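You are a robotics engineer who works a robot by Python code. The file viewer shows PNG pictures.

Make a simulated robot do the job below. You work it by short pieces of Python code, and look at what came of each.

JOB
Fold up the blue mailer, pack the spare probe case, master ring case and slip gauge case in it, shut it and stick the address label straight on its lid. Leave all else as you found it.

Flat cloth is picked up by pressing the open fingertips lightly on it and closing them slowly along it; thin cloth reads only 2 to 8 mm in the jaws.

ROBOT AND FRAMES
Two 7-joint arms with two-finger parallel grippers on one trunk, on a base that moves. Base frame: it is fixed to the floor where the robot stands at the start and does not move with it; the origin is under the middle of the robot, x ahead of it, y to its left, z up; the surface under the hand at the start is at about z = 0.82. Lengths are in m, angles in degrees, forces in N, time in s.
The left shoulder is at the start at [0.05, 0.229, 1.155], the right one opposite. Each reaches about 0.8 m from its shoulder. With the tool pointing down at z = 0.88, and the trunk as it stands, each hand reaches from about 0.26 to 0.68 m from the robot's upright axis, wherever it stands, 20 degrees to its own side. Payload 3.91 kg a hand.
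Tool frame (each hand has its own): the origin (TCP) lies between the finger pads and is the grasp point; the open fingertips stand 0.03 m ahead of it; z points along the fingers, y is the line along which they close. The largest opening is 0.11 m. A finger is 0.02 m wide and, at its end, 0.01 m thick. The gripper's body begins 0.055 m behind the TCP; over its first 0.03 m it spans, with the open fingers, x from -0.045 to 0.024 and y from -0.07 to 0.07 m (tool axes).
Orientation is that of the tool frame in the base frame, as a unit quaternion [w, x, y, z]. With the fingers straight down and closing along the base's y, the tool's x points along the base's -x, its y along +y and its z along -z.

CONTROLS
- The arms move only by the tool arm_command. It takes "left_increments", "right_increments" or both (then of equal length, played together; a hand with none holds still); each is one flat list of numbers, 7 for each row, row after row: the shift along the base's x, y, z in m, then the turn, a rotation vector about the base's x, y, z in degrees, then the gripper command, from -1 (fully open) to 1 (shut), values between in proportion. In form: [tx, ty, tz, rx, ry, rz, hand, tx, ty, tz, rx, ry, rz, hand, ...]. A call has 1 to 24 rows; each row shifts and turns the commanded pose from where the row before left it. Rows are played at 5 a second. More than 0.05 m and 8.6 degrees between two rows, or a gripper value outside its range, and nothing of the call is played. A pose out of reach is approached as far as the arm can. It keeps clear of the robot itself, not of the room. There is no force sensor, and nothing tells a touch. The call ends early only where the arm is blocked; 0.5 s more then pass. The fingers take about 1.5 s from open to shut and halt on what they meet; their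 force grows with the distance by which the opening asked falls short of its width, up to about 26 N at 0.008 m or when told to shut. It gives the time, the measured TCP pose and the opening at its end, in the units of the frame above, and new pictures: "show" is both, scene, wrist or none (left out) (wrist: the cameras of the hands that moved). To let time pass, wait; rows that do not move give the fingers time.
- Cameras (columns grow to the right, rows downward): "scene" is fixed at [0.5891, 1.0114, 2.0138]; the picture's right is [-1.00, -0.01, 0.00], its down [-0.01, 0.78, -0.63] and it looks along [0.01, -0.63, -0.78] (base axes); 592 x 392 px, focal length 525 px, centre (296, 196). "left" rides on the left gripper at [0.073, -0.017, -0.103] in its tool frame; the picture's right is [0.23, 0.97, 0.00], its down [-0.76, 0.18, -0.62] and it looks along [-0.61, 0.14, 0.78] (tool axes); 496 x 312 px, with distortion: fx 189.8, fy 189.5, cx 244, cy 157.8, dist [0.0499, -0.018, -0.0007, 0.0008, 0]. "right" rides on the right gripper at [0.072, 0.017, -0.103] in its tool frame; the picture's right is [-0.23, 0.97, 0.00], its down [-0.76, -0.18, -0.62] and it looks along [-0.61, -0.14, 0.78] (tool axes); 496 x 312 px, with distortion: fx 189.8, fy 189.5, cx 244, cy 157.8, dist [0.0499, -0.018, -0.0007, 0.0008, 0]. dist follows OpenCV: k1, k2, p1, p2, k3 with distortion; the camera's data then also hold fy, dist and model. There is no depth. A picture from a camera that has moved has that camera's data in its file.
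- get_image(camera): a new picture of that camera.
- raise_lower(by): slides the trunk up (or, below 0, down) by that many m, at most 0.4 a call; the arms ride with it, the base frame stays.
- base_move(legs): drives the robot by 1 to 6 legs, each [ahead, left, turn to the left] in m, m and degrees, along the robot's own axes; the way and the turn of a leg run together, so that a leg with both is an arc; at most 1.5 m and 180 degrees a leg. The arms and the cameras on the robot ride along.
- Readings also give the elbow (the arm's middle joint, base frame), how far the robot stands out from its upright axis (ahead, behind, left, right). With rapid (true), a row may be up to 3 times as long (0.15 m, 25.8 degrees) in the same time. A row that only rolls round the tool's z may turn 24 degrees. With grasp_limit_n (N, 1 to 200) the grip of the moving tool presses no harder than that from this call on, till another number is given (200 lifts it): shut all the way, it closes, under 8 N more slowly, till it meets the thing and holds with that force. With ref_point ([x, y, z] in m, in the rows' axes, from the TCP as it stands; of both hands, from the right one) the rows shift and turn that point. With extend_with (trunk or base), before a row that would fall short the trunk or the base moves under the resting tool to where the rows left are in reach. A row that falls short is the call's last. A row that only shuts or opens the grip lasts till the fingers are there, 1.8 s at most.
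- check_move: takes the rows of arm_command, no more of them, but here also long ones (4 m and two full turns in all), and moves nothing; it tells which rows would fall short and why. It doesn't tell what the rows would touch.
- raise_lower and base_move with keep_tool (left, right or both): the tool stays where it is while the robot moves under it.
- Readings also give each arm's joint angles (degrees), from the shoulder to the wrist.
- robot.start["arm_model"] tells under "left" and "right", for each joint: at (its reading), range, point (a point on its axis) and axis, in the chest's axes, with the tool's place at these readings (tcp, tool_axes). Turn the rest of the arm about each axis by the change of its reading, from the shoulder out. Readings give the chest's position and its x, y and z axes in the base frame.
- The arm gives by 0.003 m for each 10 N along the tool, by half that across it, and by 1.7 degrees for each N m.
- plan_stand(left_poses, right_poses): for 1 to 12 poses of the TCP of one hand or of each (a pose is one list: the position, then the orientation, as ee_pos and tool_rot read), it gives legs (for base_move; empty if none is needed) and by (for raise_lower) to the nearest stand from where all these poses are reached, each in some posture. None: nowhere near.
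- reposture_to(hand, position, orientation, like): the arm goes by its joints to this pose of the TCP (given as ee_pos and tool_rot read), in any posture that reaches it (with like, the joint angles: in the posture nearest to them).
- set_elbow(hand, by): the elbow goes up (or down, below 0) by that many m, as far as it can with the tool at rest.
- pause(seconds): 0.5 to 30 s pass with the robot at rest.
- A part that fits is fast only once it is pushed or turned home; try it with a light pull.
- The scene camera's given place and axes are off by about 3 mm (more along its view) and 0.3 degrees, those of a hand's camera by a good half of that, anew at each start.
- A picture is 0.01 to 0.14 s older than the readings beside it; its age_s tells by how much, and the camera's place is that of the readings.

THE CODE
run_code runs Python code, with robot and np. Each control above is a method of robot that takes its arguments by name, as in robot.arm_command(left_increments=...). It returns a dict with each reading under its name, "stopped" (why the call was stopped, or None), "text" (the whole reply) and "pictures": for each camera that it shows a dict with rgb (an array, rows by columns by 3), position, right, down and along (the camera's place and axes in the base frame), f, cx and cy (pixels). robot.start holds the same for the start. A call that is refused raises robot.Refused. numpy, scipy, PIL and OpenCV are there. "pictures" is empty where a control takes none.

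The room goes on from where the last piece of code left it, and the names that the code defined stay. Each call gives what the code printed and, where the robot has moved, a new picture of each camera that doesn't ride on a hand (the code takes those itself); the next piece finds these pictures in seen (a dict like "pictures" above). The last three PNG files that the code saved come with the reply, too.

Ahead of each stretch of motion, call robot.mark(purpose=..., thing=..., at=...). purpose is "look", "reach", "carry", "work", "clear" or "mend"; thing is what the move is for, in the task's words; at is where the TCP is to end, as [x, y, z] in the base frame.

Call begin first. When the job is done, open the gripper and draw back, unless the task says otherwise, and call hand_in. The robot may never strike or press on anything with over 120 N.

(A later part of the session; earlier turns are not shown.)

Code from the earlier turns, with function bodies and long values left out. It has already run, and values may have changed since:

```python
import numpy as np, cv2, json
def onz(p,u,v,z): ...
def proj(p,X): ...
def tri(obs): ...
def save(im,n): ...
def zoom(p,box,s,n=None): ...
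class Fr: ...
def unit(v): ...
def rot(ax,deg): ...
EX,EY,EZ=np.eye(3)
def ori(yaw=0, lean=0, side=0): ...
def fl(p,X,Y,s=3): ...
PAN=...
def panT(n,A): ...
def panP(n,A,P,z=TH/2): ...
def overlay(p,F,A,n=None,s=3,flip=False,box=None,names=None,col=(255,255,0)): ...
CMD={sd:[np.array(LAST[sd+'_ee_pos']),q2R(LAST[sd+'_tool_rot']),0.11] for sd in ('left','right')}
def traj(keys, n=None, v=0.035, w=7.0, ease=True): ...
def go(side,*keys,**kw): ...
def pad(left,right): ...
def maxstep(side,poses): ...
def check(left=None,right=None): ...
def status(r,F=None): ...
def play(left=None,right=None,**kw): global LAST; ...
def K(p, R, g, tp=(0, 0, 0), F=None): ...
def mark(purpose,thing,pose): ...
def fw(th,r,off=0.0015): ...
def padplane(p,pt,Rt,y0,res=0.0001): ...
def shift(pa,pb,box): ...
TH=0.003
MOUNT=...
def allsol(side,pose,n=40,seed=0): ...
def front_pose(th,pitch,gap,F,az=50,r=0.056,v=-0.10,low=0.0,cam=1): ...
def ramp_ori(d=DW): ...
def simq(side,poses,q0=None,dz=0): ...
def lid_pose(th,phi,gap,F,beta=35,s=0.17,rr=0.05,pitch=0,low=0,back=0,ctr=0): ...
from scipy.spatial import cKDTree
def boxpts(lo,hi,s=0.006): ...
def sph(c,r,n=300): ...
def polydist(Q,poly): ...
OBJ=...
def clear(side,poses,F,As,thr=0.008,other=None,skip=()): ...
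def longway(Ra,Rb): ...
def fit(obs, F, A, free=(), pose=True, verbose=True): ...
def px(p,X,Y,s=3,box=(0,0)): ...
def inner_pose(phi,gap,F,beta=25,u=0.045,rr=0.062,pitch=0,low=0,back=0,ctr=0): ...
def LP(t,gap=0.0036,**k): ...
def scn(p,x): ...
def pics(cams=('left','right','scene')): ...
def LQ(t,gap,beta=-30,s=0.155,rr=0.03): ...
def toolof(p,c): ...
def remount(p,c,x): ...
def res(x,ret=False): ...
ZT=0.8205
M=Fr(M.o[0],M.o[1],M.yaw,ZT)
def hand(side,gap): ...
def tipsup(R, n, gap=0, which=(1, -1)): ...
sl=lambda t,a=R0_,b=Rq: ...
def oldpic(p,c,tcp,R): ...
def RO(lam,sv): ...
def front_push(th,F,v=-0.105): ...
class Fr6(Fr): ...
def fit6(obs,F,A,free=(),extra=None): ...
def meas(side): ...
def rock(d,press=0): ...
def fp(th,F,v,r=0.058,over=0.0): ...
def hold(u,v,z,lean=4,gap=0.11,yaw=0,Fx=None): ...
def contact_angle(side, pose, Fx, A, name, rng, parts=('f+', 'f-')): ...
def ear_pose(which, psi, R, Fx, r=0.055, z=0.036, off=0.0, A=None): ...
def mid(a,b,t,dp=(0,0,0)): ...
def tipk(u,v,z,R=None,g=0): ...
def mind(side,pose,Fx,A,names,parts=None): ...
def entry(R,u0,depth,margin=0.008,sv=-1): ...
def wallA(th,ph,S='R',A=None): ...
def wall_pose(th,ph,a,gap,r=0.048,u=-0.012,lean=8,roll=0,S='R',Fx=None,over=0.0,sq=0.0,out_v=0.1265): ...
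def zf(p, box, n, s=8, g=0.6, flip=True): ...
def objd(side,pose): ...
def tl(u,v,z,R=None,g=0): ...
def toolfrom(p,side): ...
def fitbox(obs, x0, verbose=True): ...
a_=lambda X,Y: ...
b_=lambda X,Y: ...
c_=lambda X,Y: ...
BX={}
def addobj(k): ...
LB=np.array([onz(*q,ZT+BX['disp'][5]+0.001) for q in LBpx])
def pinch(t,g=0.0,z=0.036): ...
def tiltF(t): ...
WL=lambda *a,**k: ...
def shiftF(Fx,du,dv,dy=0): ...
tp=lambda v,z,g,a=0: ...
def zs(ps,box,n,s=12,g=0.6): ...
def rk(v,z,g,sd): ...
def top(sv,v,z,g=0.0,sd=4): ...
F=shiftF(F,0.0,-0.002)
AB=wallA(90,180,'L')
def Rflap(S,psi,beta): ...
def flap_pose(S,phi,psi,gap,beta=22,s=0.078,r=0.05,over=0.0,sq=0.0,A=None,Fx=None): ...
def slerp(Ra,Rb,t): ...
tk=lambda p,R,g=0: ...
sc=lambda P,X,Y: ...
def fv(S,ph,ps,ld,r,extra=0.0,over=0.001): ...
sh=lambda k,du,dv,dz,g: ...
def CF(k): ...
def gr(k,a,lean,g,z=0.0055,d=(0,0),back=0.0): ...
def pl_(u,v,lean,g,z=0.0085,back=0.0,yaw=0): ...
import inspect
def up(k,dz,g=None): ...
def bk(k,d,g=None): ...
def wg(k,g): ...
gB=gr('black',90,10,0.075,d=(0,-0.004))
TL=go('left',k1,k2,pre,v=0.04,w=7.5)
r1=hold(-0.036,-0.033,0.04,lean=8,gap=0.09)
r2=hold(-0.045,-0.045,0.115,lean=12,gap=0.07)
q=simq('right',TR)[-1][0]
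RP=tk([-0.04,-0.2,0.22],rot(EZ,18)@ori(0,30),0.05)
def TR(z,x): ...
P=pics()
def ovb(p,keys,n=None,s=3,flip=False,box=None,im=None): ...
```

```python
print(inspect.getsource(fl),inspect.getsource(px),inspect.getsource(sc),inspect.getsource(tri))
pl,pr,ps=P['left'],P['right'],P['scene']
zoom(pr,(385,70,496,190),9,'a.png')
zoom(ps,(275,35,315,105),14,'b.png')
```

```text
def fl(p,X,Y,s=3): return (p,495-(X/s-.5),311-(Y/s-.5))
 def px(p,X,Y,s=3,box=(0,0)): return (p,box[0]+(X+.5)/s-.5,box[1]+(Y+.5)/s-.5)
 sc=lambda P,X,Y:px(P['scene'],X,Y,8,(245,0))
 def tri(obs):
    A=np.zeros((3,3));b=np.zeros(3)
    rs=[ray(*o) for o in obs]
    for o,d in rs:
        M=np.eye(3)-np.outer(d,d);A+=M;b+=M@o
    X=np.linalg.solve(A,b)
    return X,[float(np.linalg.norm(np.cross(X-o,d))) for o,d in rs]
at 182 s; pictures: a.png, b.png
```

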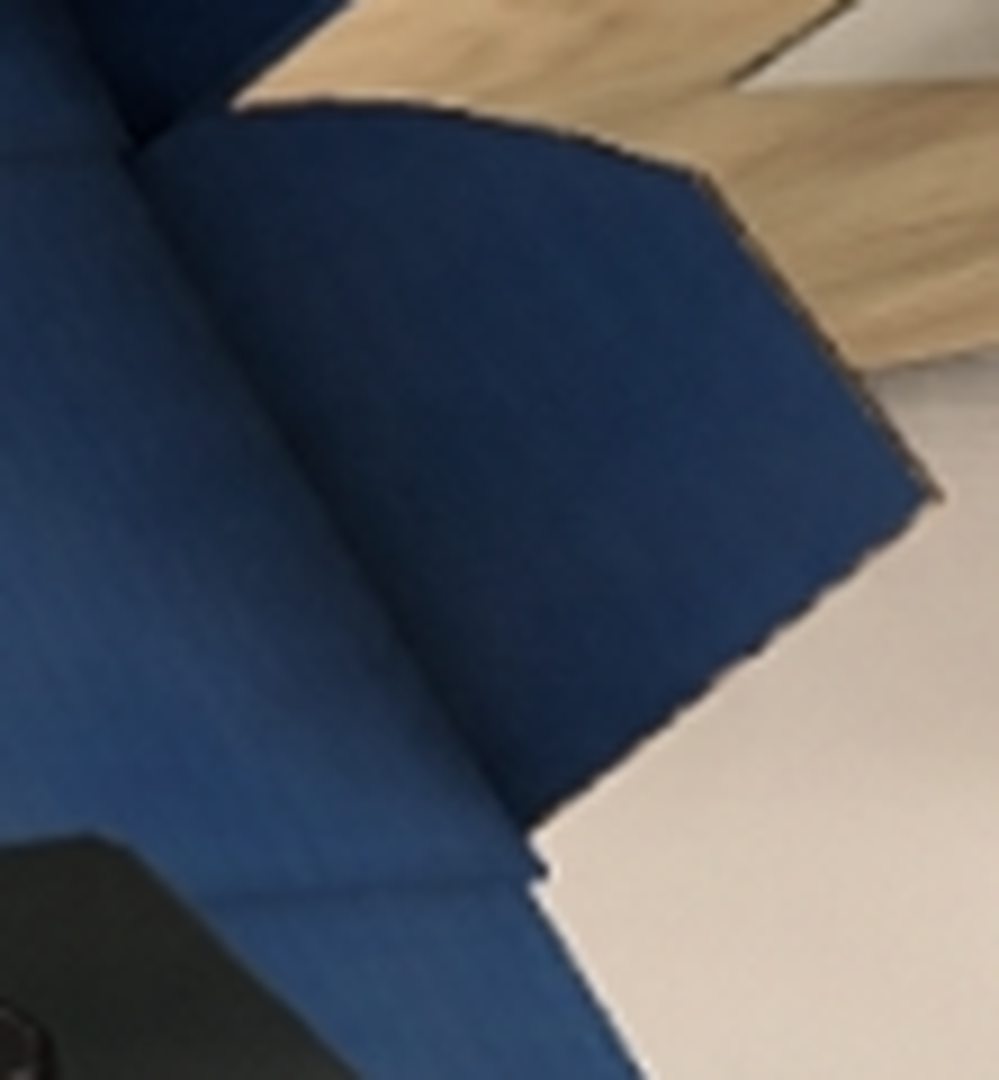

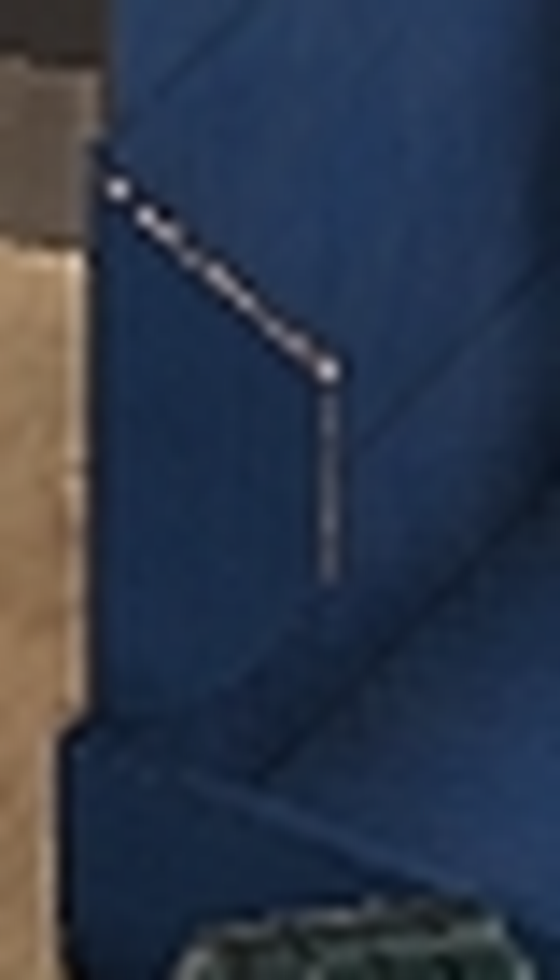

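```python
ra=lambda X,Y:px(pr,X,Y,9,(385,70)); sb=lambda X,Y:px(ps,X,Y,14,(275,35))
for nm,o in dict(c290=[ra(938,495),sb(329,371)],c235=[ra(703,174),sb(331,586)],lidtop=[ra(550,877),sb(95,145)],Rc290=[fl(pr,490,524),sc(P,684,231)],Rc235=[fl(pr,529,644),sc(P,672,340)]).items():
    X,e=tri(o); print(nm,F.l(X).round(4),np.round(e,4))
print(panP('fL',AB,[(0.29,0.179),(0.235,0.179),(0.318,0.1145)]).round(4)); print(panP('fR',AB,[(0.29,-0.179),(0.235,-0.179)]).round(4))
ob=[fl(pl,747,474)+((-1,1,1),),fl(pl,847,492)+((1,1,1),),fl(pl,629,828)+((-1,-1,1),),fl(pl,791,876)+((1,-1,1),),fl(pl,637,848)+((-1,-1,0),),fl(pl,786,893)+((1,-1,0),)]
zoom(ps,(275,170,315,228),16,'b.png')
for o in ob[:4]: print(CF('black').l(onz(o[0],o[1],o[2],ZT+0.0246)).round(4))
```

```text
c290 [0.0085 0.1153 0.2038] [0.0025 0.0025]
c235 [0.0089 0.1145 0.1455] [0.0015 0.0015]
lidtop [0.072  0.1119 0.2368] [0.0027 0.0027]
Rc290 [ 0.0133 -0.0911  0.2053] [0.0009 0.0009]
Rc235 [ 0.0149 -0.0915  0.1497] [0.0033 0.0033]
[[0.0123 0.1103 0.2053]
 [0.0156 0.1103 0.1504]
 [0.0748 0.1147 0.2372]]
[[ 0.0159 -0.0927  0.2055]
 [ 0.0193 -0.0927  0.1506]]
[-0.0195  0.0697  0.0246]
[0.0243 0.07   0.0246]
[-0.0176 -0.0673  0.0246]
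[ 0.0246 -0.0676  0.0246]
at 182 s; pictures: b.png
```

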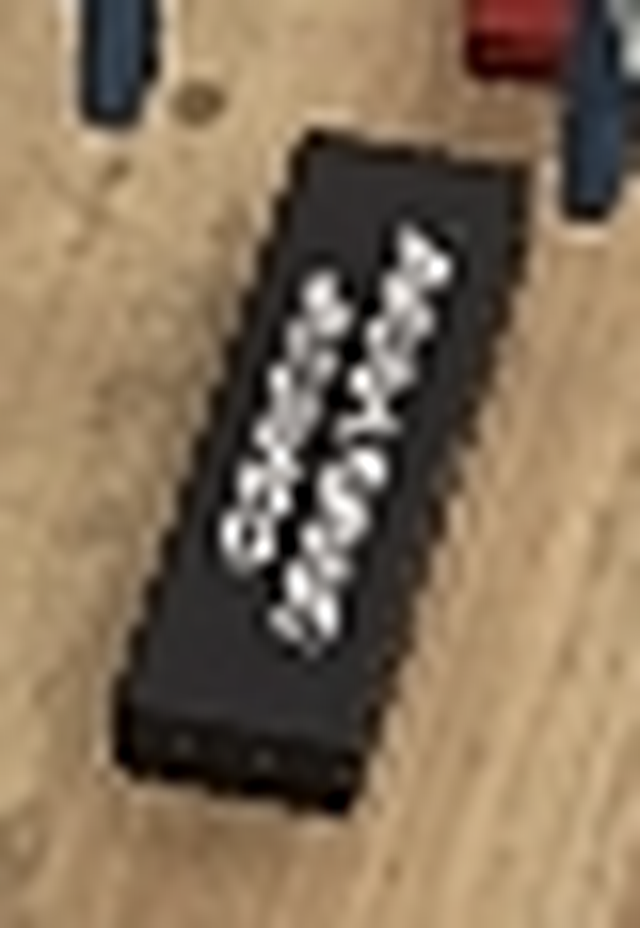

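```python
c0=CF('black').w(np.array([0.003,0.0012,0])); BX['black'][:2]=c0[:2]; BX['black'][2]+=0.25; BX['black'][3:5]=[0.043,0.137]
AB['fL']=90; AB['lid']=6.5
def carried(k,gp,poses,Fx=None,A=None,thr=0.012):
    x=BX[k]; X=CF(k).w(boxpts([-x[3]/2,-x[4]/2,0],[x[3]/2,x[4]/2,x[5]],0.005)); Xt=(X-gp[0])@gp[1]; res={}
    for i,(p_,R_,g_) in enumerate(poses):
        W=Xt@R_.T+p_; Lc=(Fx or F).l(W)
        for n in PAN:
            if n=='base': continue
            Rn,tn=panT(n,A or AB); Q=(Lc-tn)@Rn; d=np.hypot(polydist(Q[:,:2],PAN[n][3]),Q[:,2]-TH/2).min()-TH/2
            if d<thr: res.setdefault(n,[]).append((i,round(d*1000)))
        for n,O in OBJ.items():
            if n!=k:
                d=cKDTree(O).query(W,distance_upper_bound=0.06)[0].min()
                if d<thr: res.setdefault(n,[]).append((i,round(d*1000)))
    print('carried',k,res); return W
gB=gr('black',90,12,0.058,z=0.0065,d=(0,-0.009))
A1=go('left',bk(gB,0.035,0.064),gB,v=0.025)
clear('left',A1,F,AB,skip=('black',))
g0=wg(gB,0); pB=pl_(-0.005,0.064,12,0,z=0.0098)
hov=pl_(-0.012,0.045,12,0,z=0.092)
A2=traj([g0,up(g0,0.04),(M.w([-0.175,0.22,0.122]),slerp(gB[1],pB[1],0.45),0),(F.w([-0.085,0.12,0.135]),slerp(gB[1],pB[1],0.88),0),pl_(-0.03,0.055,12,0,z=0.103),hov],v=0.04,w=7.5)
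A3=traj([hov,pl_(-0.007,0.052,12,0,z=0.05),pl_(-0.005,0.063,12,0,z=0.018),pB],v=0.022)
print(len(A1),len(A2),len(A3))
clear('left',[wg(k,0.043) for k in A2+A3],F,AB,thr=0.015,other=[tuple(CMD['right'])],skip=('black','base','table'))
W=carried('black',gB,A2+A3); print(F.l(W).min(0),F.l(W).max(0))
```

```text
left ('f+', 'table') rows 4 - 4 min (4, 5)
   left ('f-', 'table') rows 4 - 4 min (4, 5)
5 19 6
   left ('body', 'sL') rows 23 - 24 min (24, 9)
   left ('body', 'tL') rows 23 - 24 min (24, 8)
   left ('body', 'iL') rows 23 - 24 min (24, 9)
   left ('f+', 'tL') rows 24 - 24 min (24, 14)
   left ('f+', 'iL') rows 24 - 24 min (24, 14)
   left ('body', 'eFL') rows 24 - 24 min (24, 13)
carried black {'fL': [(15, 9)], 'back': [(21, 11), (22, 9), (23, 8), (24, 8)]}
[-0.0645  0.0425  0.0033] [0.0725     0.0855     0.02792971]
at 182 s; pictures: none, as the robot has not moved
```

```python
A2=traj([g0,up(g0,0.04),(M.w([-0.185,0.22,0.122]),slerp(gB[1],pB[1],0.45),0),(F.w([-0.10,0.115,0.135]),slerp(gB[1],pB[1],0.88),0),pl_(-0.045,0.052,12,0,z=0.104),hov],v=0.04,w=7.5)
carried('black',gB,A2,thr=0.018)
mark('reach','spare probe case',gB)
r=play(A1+[g0])
if 0.036<r['left_finger_gap']<0.05 and not r['stopped']:
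    mark('carry','spare probe case',pB)
    r=play(A2)
    P=pics(); P2=P
    overlay(P['left'],F,AB,'a.png',flip=True)
    overlay(P['right'],F,AB,'b.png',flip=True)
    overlay(P['scene'],F,AB,'c.png',s=8,box=(245,0,375,130))
```

```text
carried black {'front': [(17, 13), (18, 16)], 'lid': [(18, 15)]}
left M [-0.1891  0.3684  0.0347] meas-cmd mm [-0.5  1.3  0.3] fk-cmd [-1.3  0.5 10.8] rot [-0.1  0.   0.3] gap 0.0448 q [70.7, 76.1, -88.9, 115.3, 71.9, -86.3, 149.4]
right M [-0.0995 -0.2853  0.2442] meas-cmd mm [-1.1 -0.5 -0.5] fk-cmd [-1.1 -0.4 10.6] rot [ 0.3 -0.   0.1] gap 0.0497 q [73.5, 62.3, -53.9, 116.7, -104.0, 87.3, -147.6]
t 183.9 chest [0.0918, -0.1101, 1.1479] stopped None
left M [-0.0485 -0.0395  0.119 ] meas-cmd mm [-1.  -1.4 -0.9] fk-cmd [-1.  -0.3  2.1] rot [0.  0.1 0.3] gap 0.0448 q [83.5, 10.0, -86.5, 79.8, 72.1, -87.0, 69.2]
right M [-0.0994 -0.2854  0.2442] meas-cmd mm [-1.  -0.6 -0.5] fk-cmd [-1.1 -0.6  2. ] rot [ 0.3 -0.   0.1] gap 0.0497 q [72.7, 62.8, -54.7, 117.1, -104.7, 86.0, -147.4]
t 188.3 chest [0.0927, -0.1099, 1.1568] stopped None
at 188 s; pictures: scene, a.png, b.png, c.png
```

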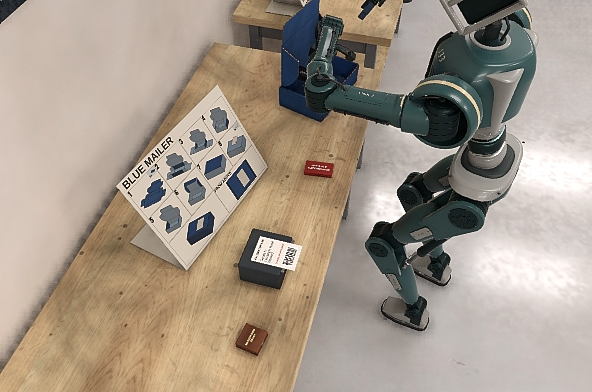

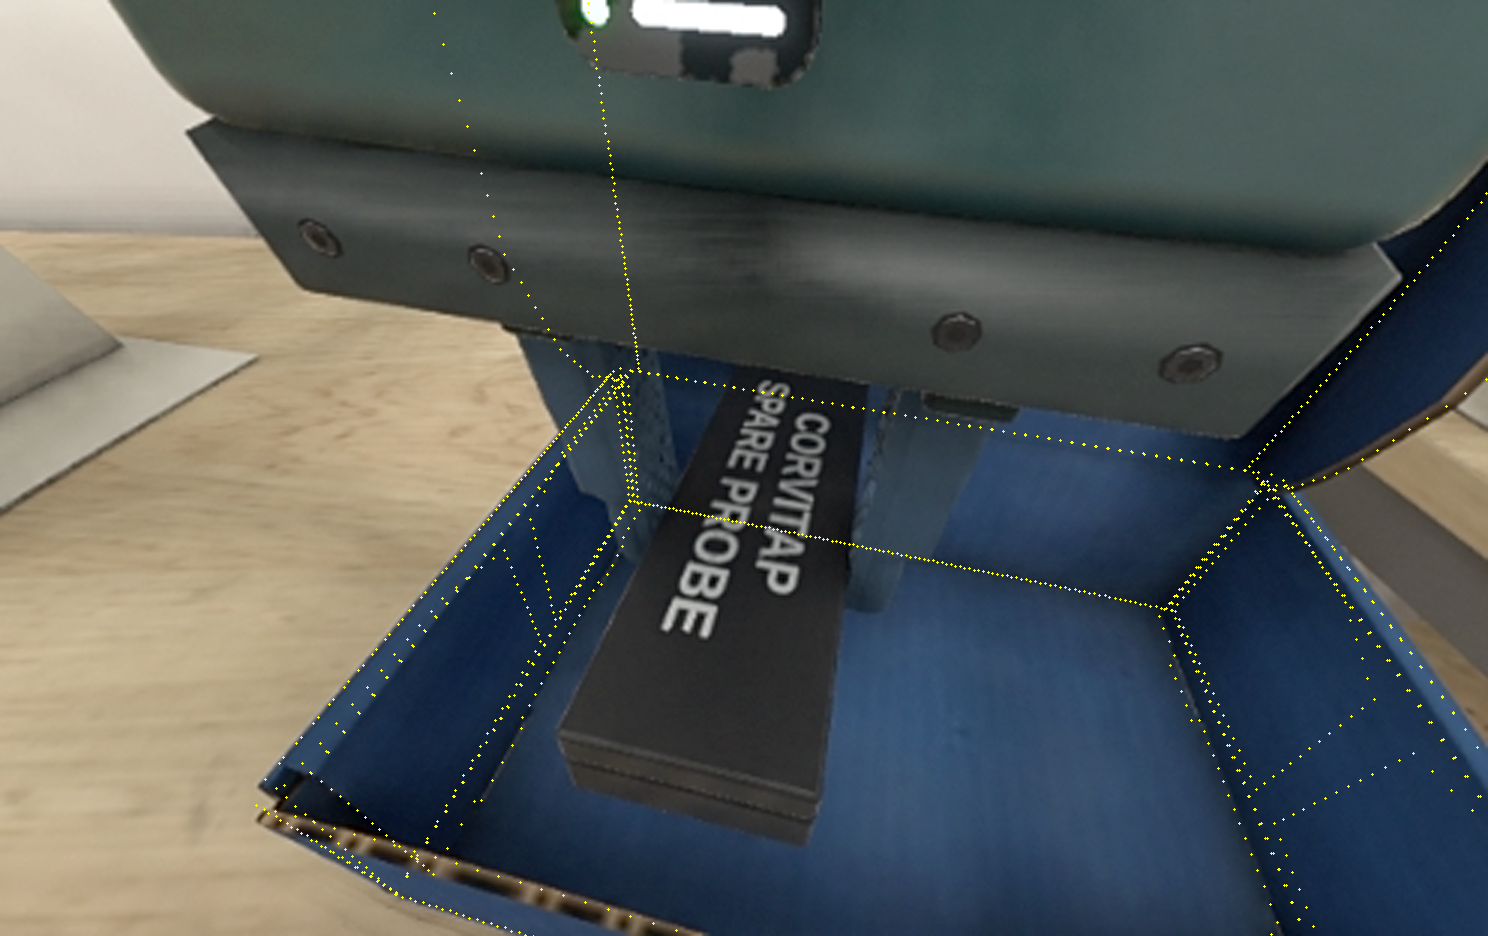

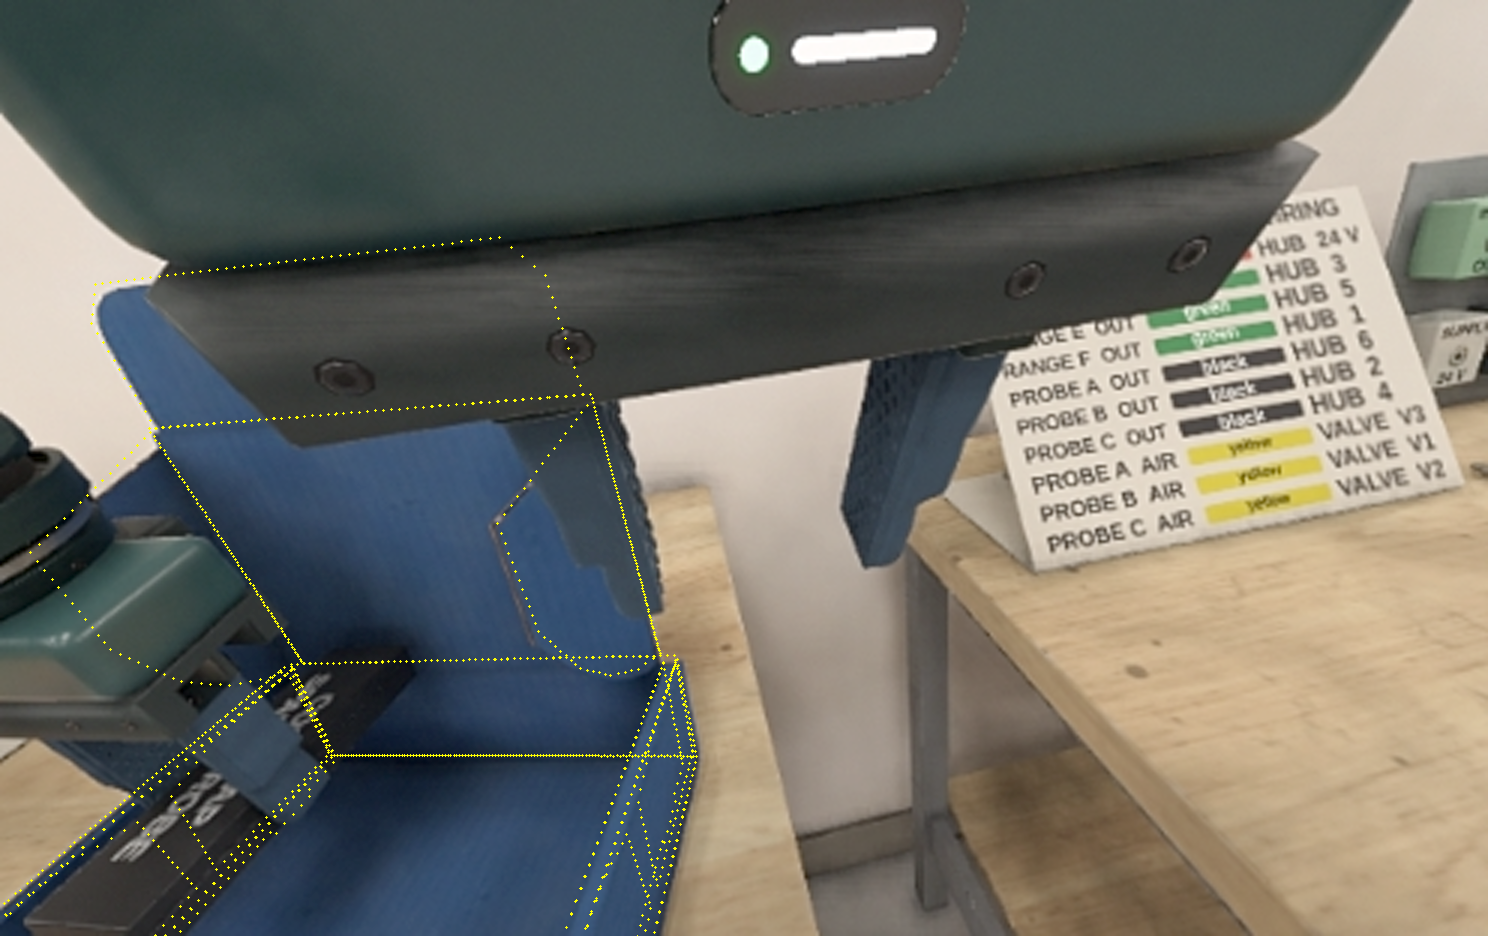

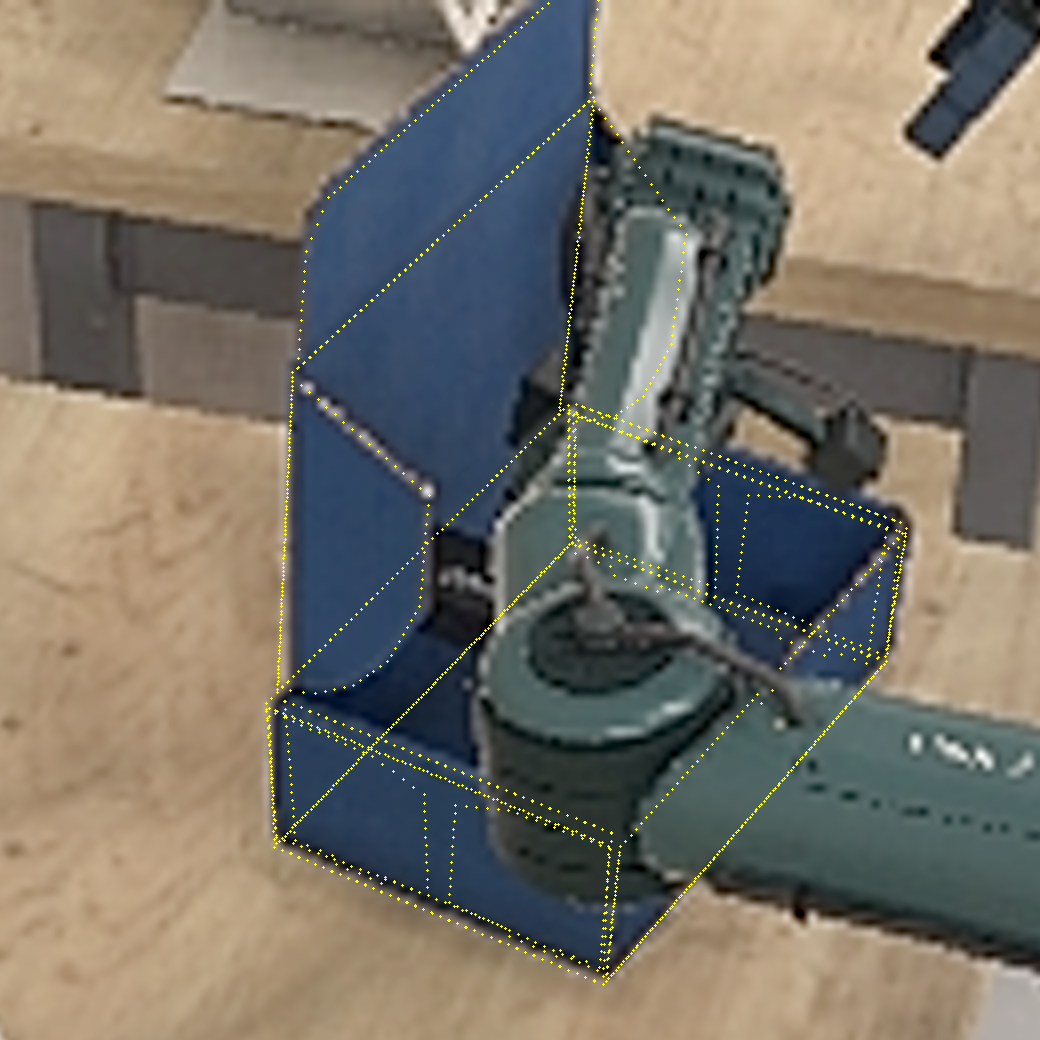

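```python
pB=pl_(-0.005,0.065,12,0,z=0.0098)
A3=go('left',pl_(-0.007,0.053,12,0,z=0.05),pl_(-0.005,0.064,12,0,z=0.018),pB,v=0.022)
del OBJ['black']
rel=wg(pB,0.056)
gR=gr('brown',90,16,0.085,z=0.005,d=(0,0.0)); preR=bk(gR,0.075)
A4=traj([rel,pl_(-0.013,0.064,12,0.056,z=0.045),pl_(-0.04,0.075,12,0.06,z=0.11),(M.w([-0.15,0.2,0.17]),slerp(pB[1],gR[1],0.35),0.07),(M.w([-0.27,0.58,0.165]),slerp(pB[1],gR[1],0.85),0.085),preR],v=0.046,w=7.5)
print(len(A4),maxstep('left',A3+[rel]+A4))
clear('left',A4,F,AB,thr=0.02,skip=('base','table'))
s_=simq('left',A3+A4+[gR])
for x in s_[::3]+[s_[-1]]: print(x)
check(A3+[rel]+A4)
```

```text
23 (np.float64(0.0517), np.float64(6.83))
   left ('f+', 'eBL') rows 0 - 0 min (0, 18)
   left ('f+', 'eFL') rows 0 - 1 min (0, 15)
   left ('f+', 'sL') rows 0 - 0 min (0, 17)
   left ('f+', 'tL') rows 0 - 1 min (0, 10)
   left ('f+', 'iL') rows 0 - 1 min (0, 10)
   left ('body', 'fL') rows 0 - 0 min (0, 19)
(array([ 83.,  10., -87.,  79.,  71., -86.,  69.]), 0.0001, array([-0.2 ,  0.24,  0.3 ]))
(array([ 78.,  11., -90.,  78.,  68., -80.,  67.]), 0.0, array([-0.2 ,  0.25,  0.27]))
(array([ 78.,  12., -90.,  79.,  68., -81.,  68.]), 0.0, array([-0.2 ,  0.26,  0.27]))
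(array([ 85.,  21., -85.,  96.,  74., -92.,  80.]), 0.0, array([-0.21,  0.3 ,  0.31]))
(array([ 86.,  44., -82., 118.,  77., -99.,  97.]), 0.0, array([-0.26,  0.41,  0.32]))
(array([ 85.,  69., -80., 129.,  78., -99., 101.]), 0.0, array([-0.37,  0.5 ,  0.33]))
(array([ 83.,  93., -80., 129.,  78., -94.,  95.]), 0.0, array([-0.49,  0.53,  0.34]))
(array([ 82., 108., -82., 117.,  77., -89.,  86.]), 0.0, array([-0.57,  0.53,  0.35]))
(array([ 82., 110., -85.,  96.,  77., -83.,  75.]), 0.0, array([-0.58,  0.53,  0.35]))
(array([ 81., 102., -93.,  66.,  82., -72.,  63.]), 0.0, array([-0.54,  0.53,  0.34]))
(array([  77.,   92., -110.,   48.,  100.,  -56.,   55.]), 0.0, array([-0.48,  0.53,  0.33]))
30 rows {'left': (np.float64(0.0517), np.float64(6.83))}
every row is in reach
at 188 s; pictures: scene
```

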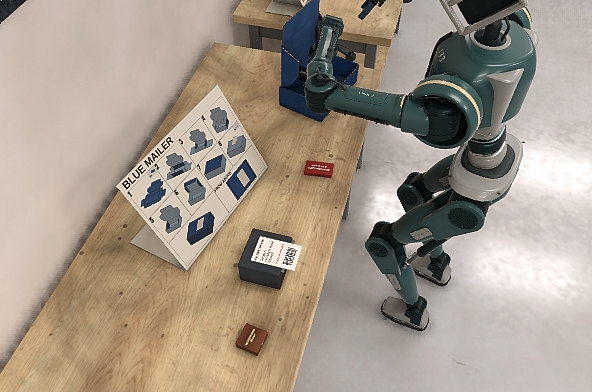

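```python
A4=traj([rel,pl_(-0.013,0.064,12,0.056,z=0.045),pl_(-0.04,0.075,12,0.06,z=0.11),(M.w([-0.15,0.2,0.17]),slerp(pB[1],gR[1],0.35),0.07),(M.w([-0.27,0.58,0.165]),slerp(pB[1],gR[1],0.85),0.085),preR],n=24,v=0.046,w=7.5)
print(maxstep('left',A3+[rel]+A4))
r=play(A3+[rel])
if not r['stopped'] and r['left_finger_gap']>0.05:
    mark('reach','master ring case',gR)
    r=play(A4)
    P=pics(); P3=P
    ovb(P['left'],['brown'],'a.png',flip=True)
    overlay(P['right'],F,AB,'b.png',flip=True)
    overlay(P['scene'],F,AB,'c.png',s=8,box=(245,0,375,130))
```

```text
(np.float64(0.0493), np.float64(6.52))
left M [-0.0401 -0.0185  0.0374] meas-cmd mm [-0.7  0.1 -0.3] fk-cmd [-1.  -0.2  1.7] rot [ 0.1  0.1 -0.1] gap 0.0559 q [76.4, 11.8, -91.2, 76.9, 66.8, -78.4, 67.0]
right M [-0.0995 -0.2855  0.2441] meas-cmd mm [-1.1 -0.6 -0.6] fk-cmd [-1.2  0.   2.2] rot [ 0.3 -0.  -0. ] gap 0.0497 q [72.7, 62.8, -54.7, 117.2, -104.7, 85.9, -147.4]
t 190.0 chest [0.0927, -0.1099, 1.1571] stopped None
left M [-0.3101  0.7793  0.1046] meas-cmd mm [-1.2 -0.8  0.1] fk-cmd [-1.3 -0.8  2.9] rot [-0.2 -0.3  0. ] gap 0.0848 q [79.9, 100.5, -93.3, 61.2, 84.3, -71.1, 60.4]
right M [-0.0994 -0.2854  0.2441] meas-cmd mm [-1.  -0.6 -0.6] fk-cmd [-1.4  0.1  3.6] rot [ 0.3 -0.  -0. ] gap 0.0497 q [73.2, 62.8, -55.0, 117.1, -104.4, 86.0, -147.4]
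t 195.3 chest [0.0915, -0.1109, 1.1561] stopped None
at 195 s; pictures: scene, a.png, b.png, c.png
```

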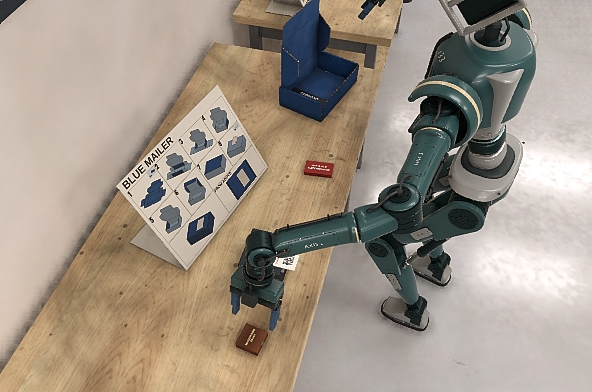

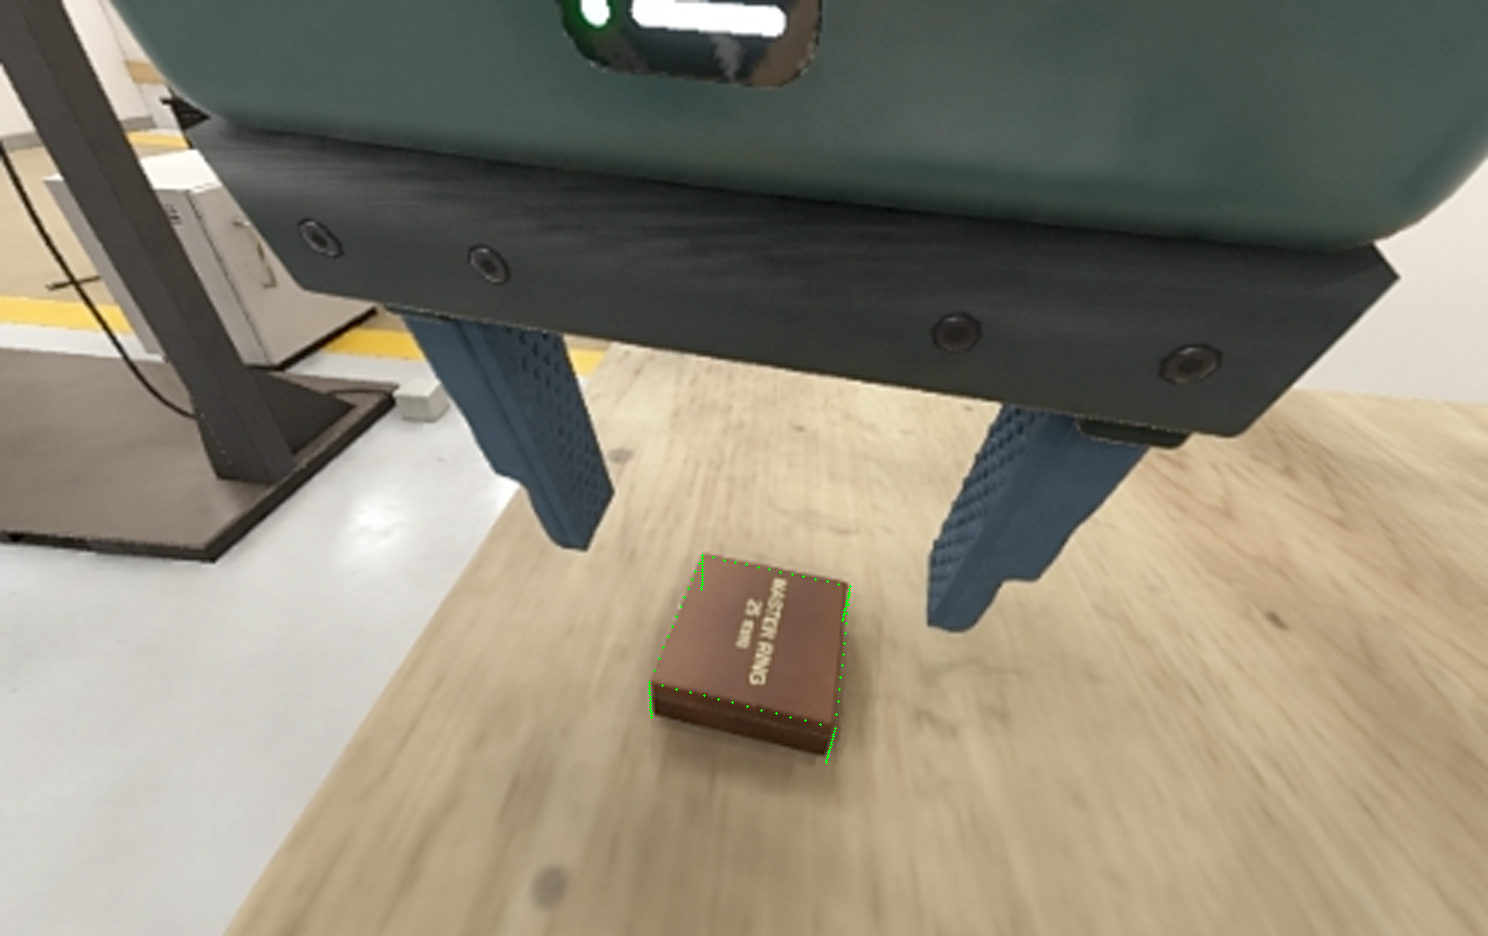

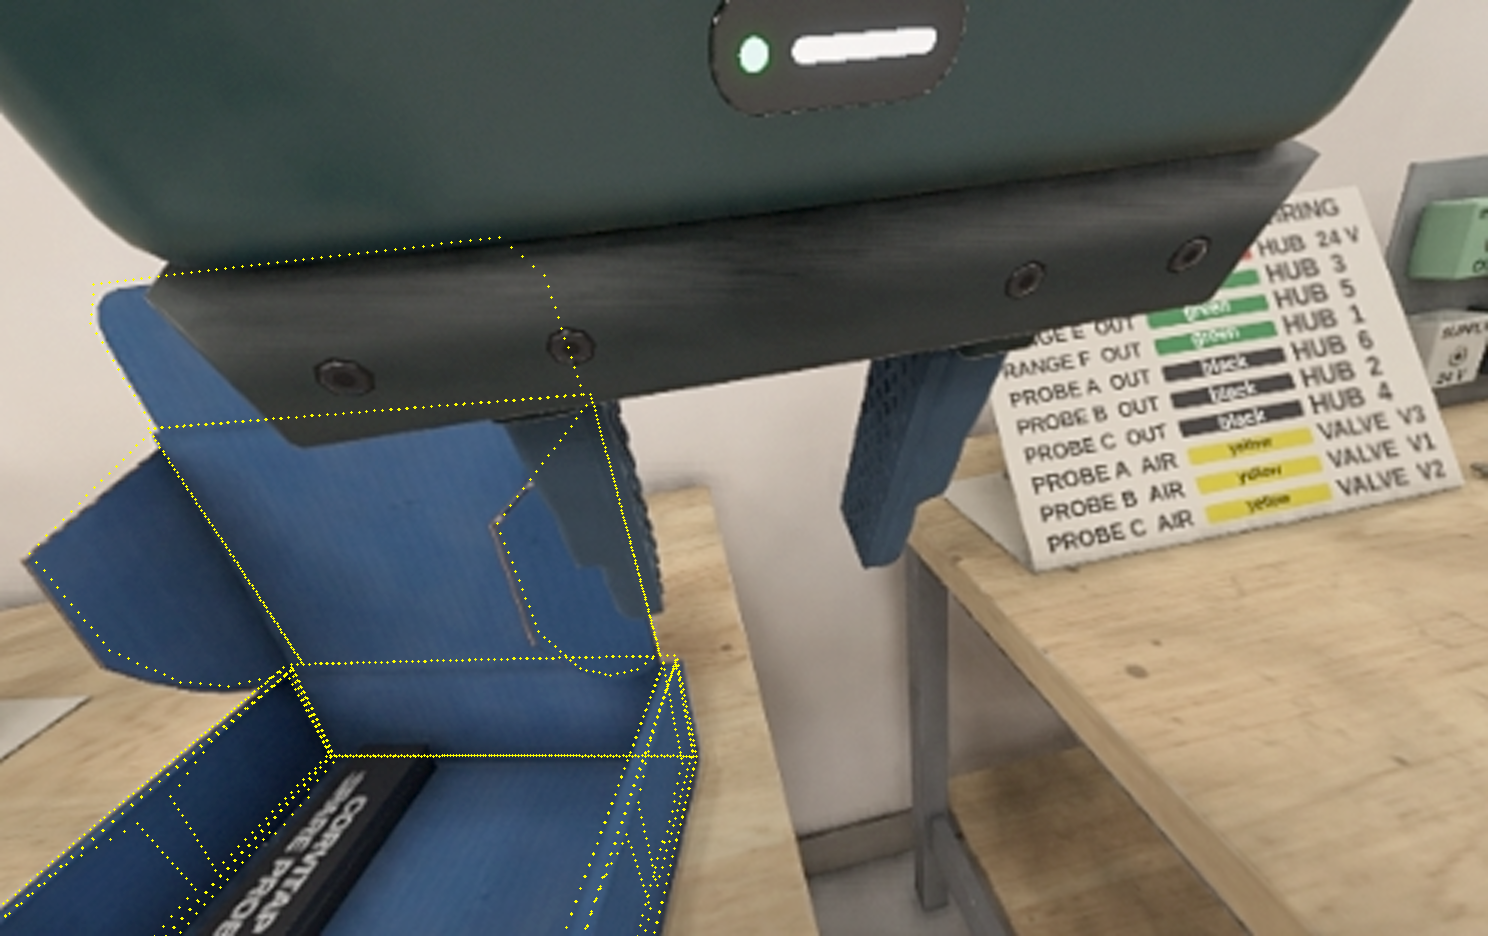

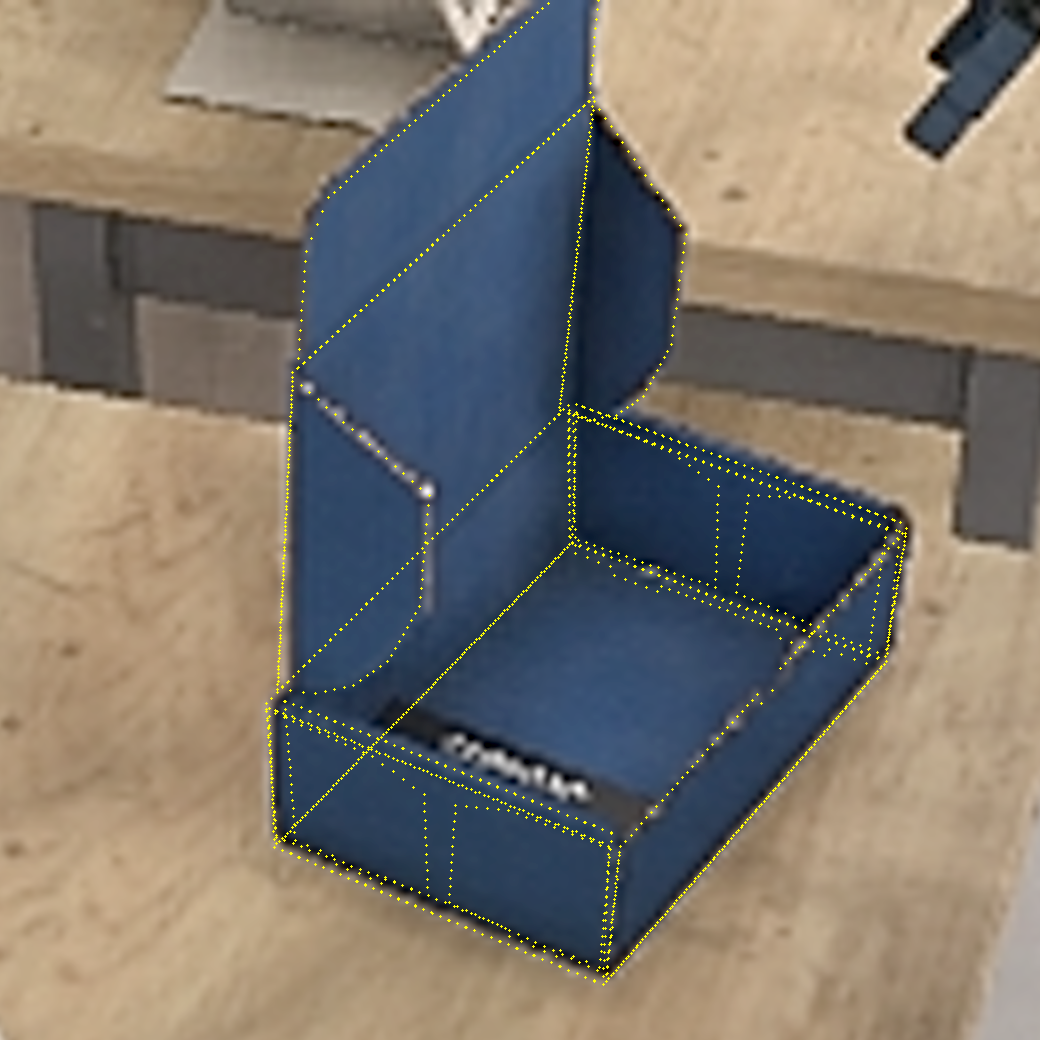

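```python
x=BX['black']; OBJ['blackin']=F.w(boxpts([-0.0645,0.0428,0.003],[0.0725,0.0876,0.0276],0.005))
gR=gr('brown',90,16,0.07,z=0.005,d=(0,0.002)); g0=wg(gR,0)
A1=go('left',bk(gR,0.035,0.076),gR,v=0.025)
pR=pl_(-0.025,-0.022,16,0,z=0.0083); hov=pl_(-0.03,-0.018,16,0,z=0.085)
A2=traj([g0,bk(g0,0.06),(M.w([-0.285,0.68,0.155]),slerp(gR[1],pR[1],0.08),0),(M.w([-0.255,0.55,0.165]),slerp(gR[1],pR[1],0.2),0),(M.w([-0.16,0.2,0.16]),slerp(gR[1],pR[1],0.7),0),(F.w([-0.065,0.07,0.14]),slerp(gR[1],pR[1],0.96),0),hov,pl_(-0.026,-0.022,16,0,z=0.035),pR],v=0.044,w=7.5)
print(len(A2),maxstep('left',A1+A2))
clear('left',[wg(k,0.058) for k in A2],F,AB,thr=0.02,other=[tuple(CMD['right'])],skip=('brown','base','table'))
carried('brown',gR,A2,thr=0.025)
def camat(side,pose):
    m=MOUNT[side]; p_=dict(P3[side]); C=pose[1]@TR(m[2],m[1]); p_['position']=pose[0]+pose[1]@m[0]; p_['right'],p_['down'],p_['along']=C.T; return p_
for i in range(3,13):
    uv=proj(camat('left',A2[i]),np.array(LB)); print(i,M.l(A2[i][0]).round(3),((np.array([495,311])-uv)*3).round().astype(int).tolist())
for x in simq('left',A1+A2)[::4]: print(x)
```

```text
27 (np.float64(0.0509), np.float64(5.77))
   left ('f+', 'blackin') rows 26 - 26 min (26, 16)
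   left ('body', 'front') rows 26 - 26 min (26, 14)
carried brown {'front': [(22, 24), (23, 24)]}
3 [-0.296  0.724  0.141] [[1725, 3060], [-291, 3418], [389, 1173], [1114, 1167]]
4 [-0.286  0.683  0.155] [[1177, 1434], [366, 1545], [504, 894], [997, 874]]
5 [-0.277  0.643  0.16 ] [[1082, 1078], [476, 1178], [549, 740], [932, 709]]
6 [-0.267  0.601  0.163] [[982, 823], [537, 907], [563, 633], [877, 598]]
7 [-0.257  0.559  0.165] [[906, 671], [553, 743], [557, 555], [826, 521]]
8 [-0.247  0.517  0.165] [[839, 570], [540, 640], [529, 500], [769, 462]]
9 [-0.236  0.476  0.165] [[772, 501], [507, 570], [486, 460], [709, 418]]
10 [-0.226  0.435  0.164] [[704, 452], [459, 520], [431, 430], [644, 386]]
11 [-0.215  0.393  0.164] [[633, 416], [397, 484], [363, 408], [575, 361]]
12 [-0.203  0.352  0.163] [[557, 390], [320, 460], [281, 393], [498, 343]]
(array([ 79.,  99., -95.,  60.,  85., -69.,  60.]), 0.0, array([-0.52,  0.53,  0.34]))
(array([  75.,   92., -107.,   47.,   99.,  -57.,   54.]), 0.0, array([-0.48,  0.53,  0.33]))
(array([ 83., 103., -93.,  67.,  81., -74.,  62.]), 0.0002, array([-0.54,  0.53,  0.34]))
(array([ 84., 109., -84., 106.,  76., -87.,  79.]), 0.0, array([-0.58,  0.52,  0.35]))
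(array([ 84.,  98., -82., 128.,  76., -91.,  91.]), 0.0, array([-0.52,  0.53,  0.34]))
(array([ 85.,  70., -82., 132.,  75., -96.,  99.]), 0.0, array([-0.37,  0.5 ,  0.33]))
(array([ 85.,  38., -84., 118.,  72., -96.,  95.]), 0.0, array([-0.24,  0.39,  0.32]))
(array([ 85.,   8., -87.,  87.,  69., -89.,  80.]), 0.0, array([-0.2 ,  0.23,  0.31]))
(array([ 76.,  -1., -94.,  72.,  62., -78.,  76.]), 0.0002, array([-0.21,  0.18,  0.26]))
at 195 s; pictures: none, as the robot has not moved
```

```python
A2=traj([g0,bk(g0,0.06),(M.w([-0.285,0.68,0.155]),slerp(gR[1],pR[1],0.08),0),(M.w([-0.255,0.55,0.165]),slerp(gR[1],pR[1],0.2),0),(M.w([-0.16,0.2,0.16]),slerp(gR[1],pR[1],0.7),0),(F.w([-0.065,0.07,0.14]),slerp(gR[1],pR[1],0.96),0),hov],n=24,v=0.044,w=7.5)
print(maxstep('left',A1+A2))
r=play(A1+[g0])
if 0.05<r['left_finger_gap']<0.064 and not r['stopped']:
    mark('carry','master ring case',pR)
    r=play(A2)
    P=pics(); P4=P
    overlay(P['left'],F,AB,'a.png',flip=True)
    ovb(P['scene'],['red'],'c.png',s=12,box=(290,145,350,195))
```

```text
(np.float64(0.0496), np.float64(6.08))
left M [-0.3117  0.8036  0.0317] meas-cmd mm [-1.   0.9 -0.7] fk-cmd [-1.6  0.8  4. ] rot [-0.3 -0.1 -0.1] gap 0.0576 q [73.0, 91.3, -106.4, 46.0, 101.2, -56.7, 53.0]
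right M [-0.0995 -0.2855  0.2441] meas-cmd mm [-1.1 -0.6 -0.6] fk-cmd [-1.4  0.1  3.6] rot [ 0.3 -0.  -0. ] gap 0.0497 q [73.2, 62.8, -55.0, 117.1, -104.4, 86.0, -147.4]
t 197.7 chest [0.0915, -0.1109, 1.1561] stopped None
left M [-0.0726 -0.1009  0.1133] meas-cmd mm [-1.3 -1.1  0.9] fk-cmd [-1.7 -1.8  2.2] rot [0.1 0.5 0.1] gap 0.0576 q [84.0, 0.6, -89.7, 77.2, 68.9, -85.3, 76.6]
right M [-0.0988 -0.2867  0.2457] meas-cmd mm [-0.4 -1.9  1. ] fk-cmd [-1.3 -0.4  1.7] rot [ 0.2 -0.1  0.1] gap 0.0497 q [71.9, 62.6, -53.8, 117.2, -105.0, 86.3, -147.5]
t 203.1 chest [0.092, -0.1105, 1.1566] stopped None
at 203 s; pictures: scene, a.png, c.png
```

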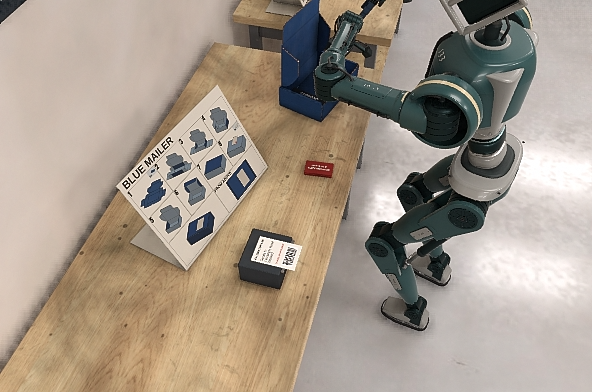

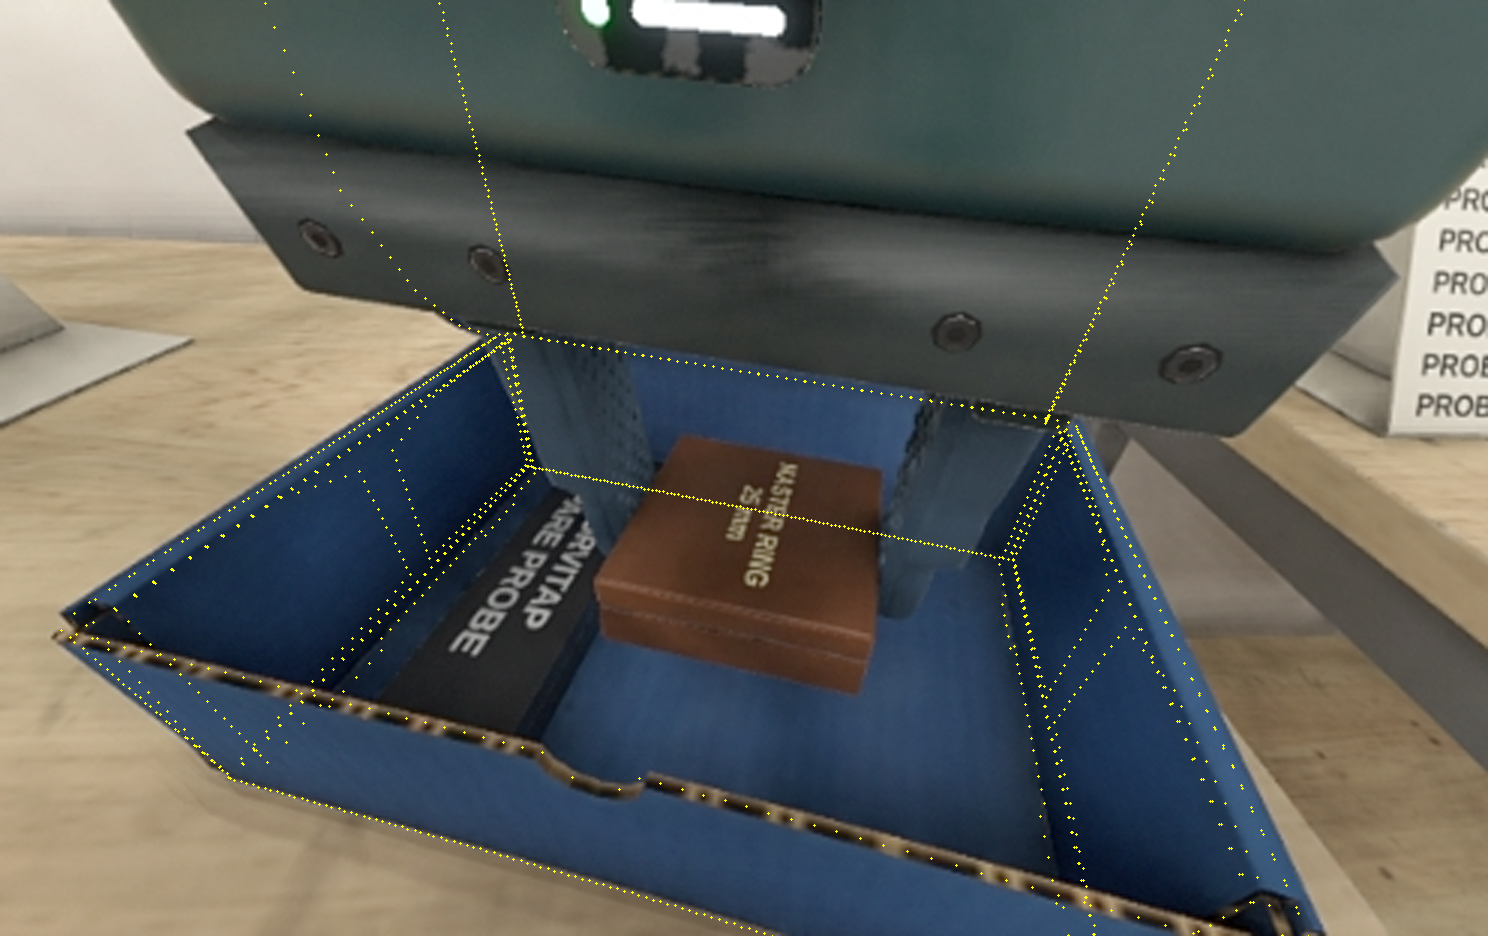

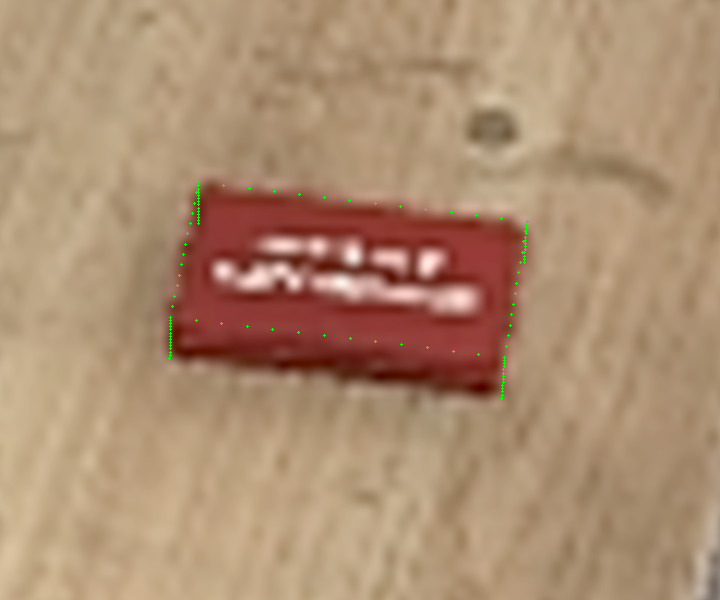

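```python
del OBJ['brown']
A3=go('left',pl_(-0.026,-0.022,16,0,z=0.035),pR,v=0.022); rel=wg(pR,0.07)
gS=gr('red',-90,14,0.108,z=0.0045,d=(0,-0.001)); preS=bk(gS,0.07)
A4=traj([rel,pl_(-0.03,-0.02,16,0.07,z=0.045),pl_(-0.045,-0.005,16,0.075,z=0.105),(M.w([-0.14,0.08,0.15]),slerp(pR[1],gS[1],0.5),0.095),preS],v=0.042,w=7.3)
print(len(A4),maxstep('left',A3+[rel]+A4))
clear('left',A4,F,AB,thr=0.02,other=[tuple(CMD['right'])],skip=('base','table'))
for x in simq('left',A3+A4+[gS])[::3]: print(x)
rr=check(A3+[rel]+A4+go('left',gS)[-1:])
```

```text
14 (np.float64(0.0428), np.float64(6.99))
   left ('f+', 'blackin') rows 0 - 0 min (0, 14)
(array([ 83.,   1., -90.,  77.,  68., -84.,  77.]), 0.0001, array([-0.2 ,  0.19,  0.3 ]))
(array([ 79.,  -1., -94.,  73.,  64., -79.,  76.]), 0.0, array([-0.2 ,  0.19,  0.27]))
(array([ 79.,  -1., -94.,  74.,  64., -79.,  76.]), 0.0, array([-0.2 ,  0.19,  0.27]))
(array([ 86.,   9., -88.,  90.,  71., -87.,  75.]), 0.0, array([-0.2 ,  0.23,  0.32]))
(array([ 86.,  33., -87., 113.,  75., -84.,  53.]), 0.0, array([-0.23,  0.36,  0.32]))
(array([ 84.,  58., -86., 126.,  82., -78.,  21.]), 0.0, array([-0.31,  0.47,  0.32]))
(array([ 79.,  79., -88., 129.,  86., -71., -16.]), 0.0, array([-0.41,  0.52,  0.32]))
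22 rows {'left': (np.float64(0.07), np.float64(6.99))}
every row is in reach
at 203 s; pictures: scene
```

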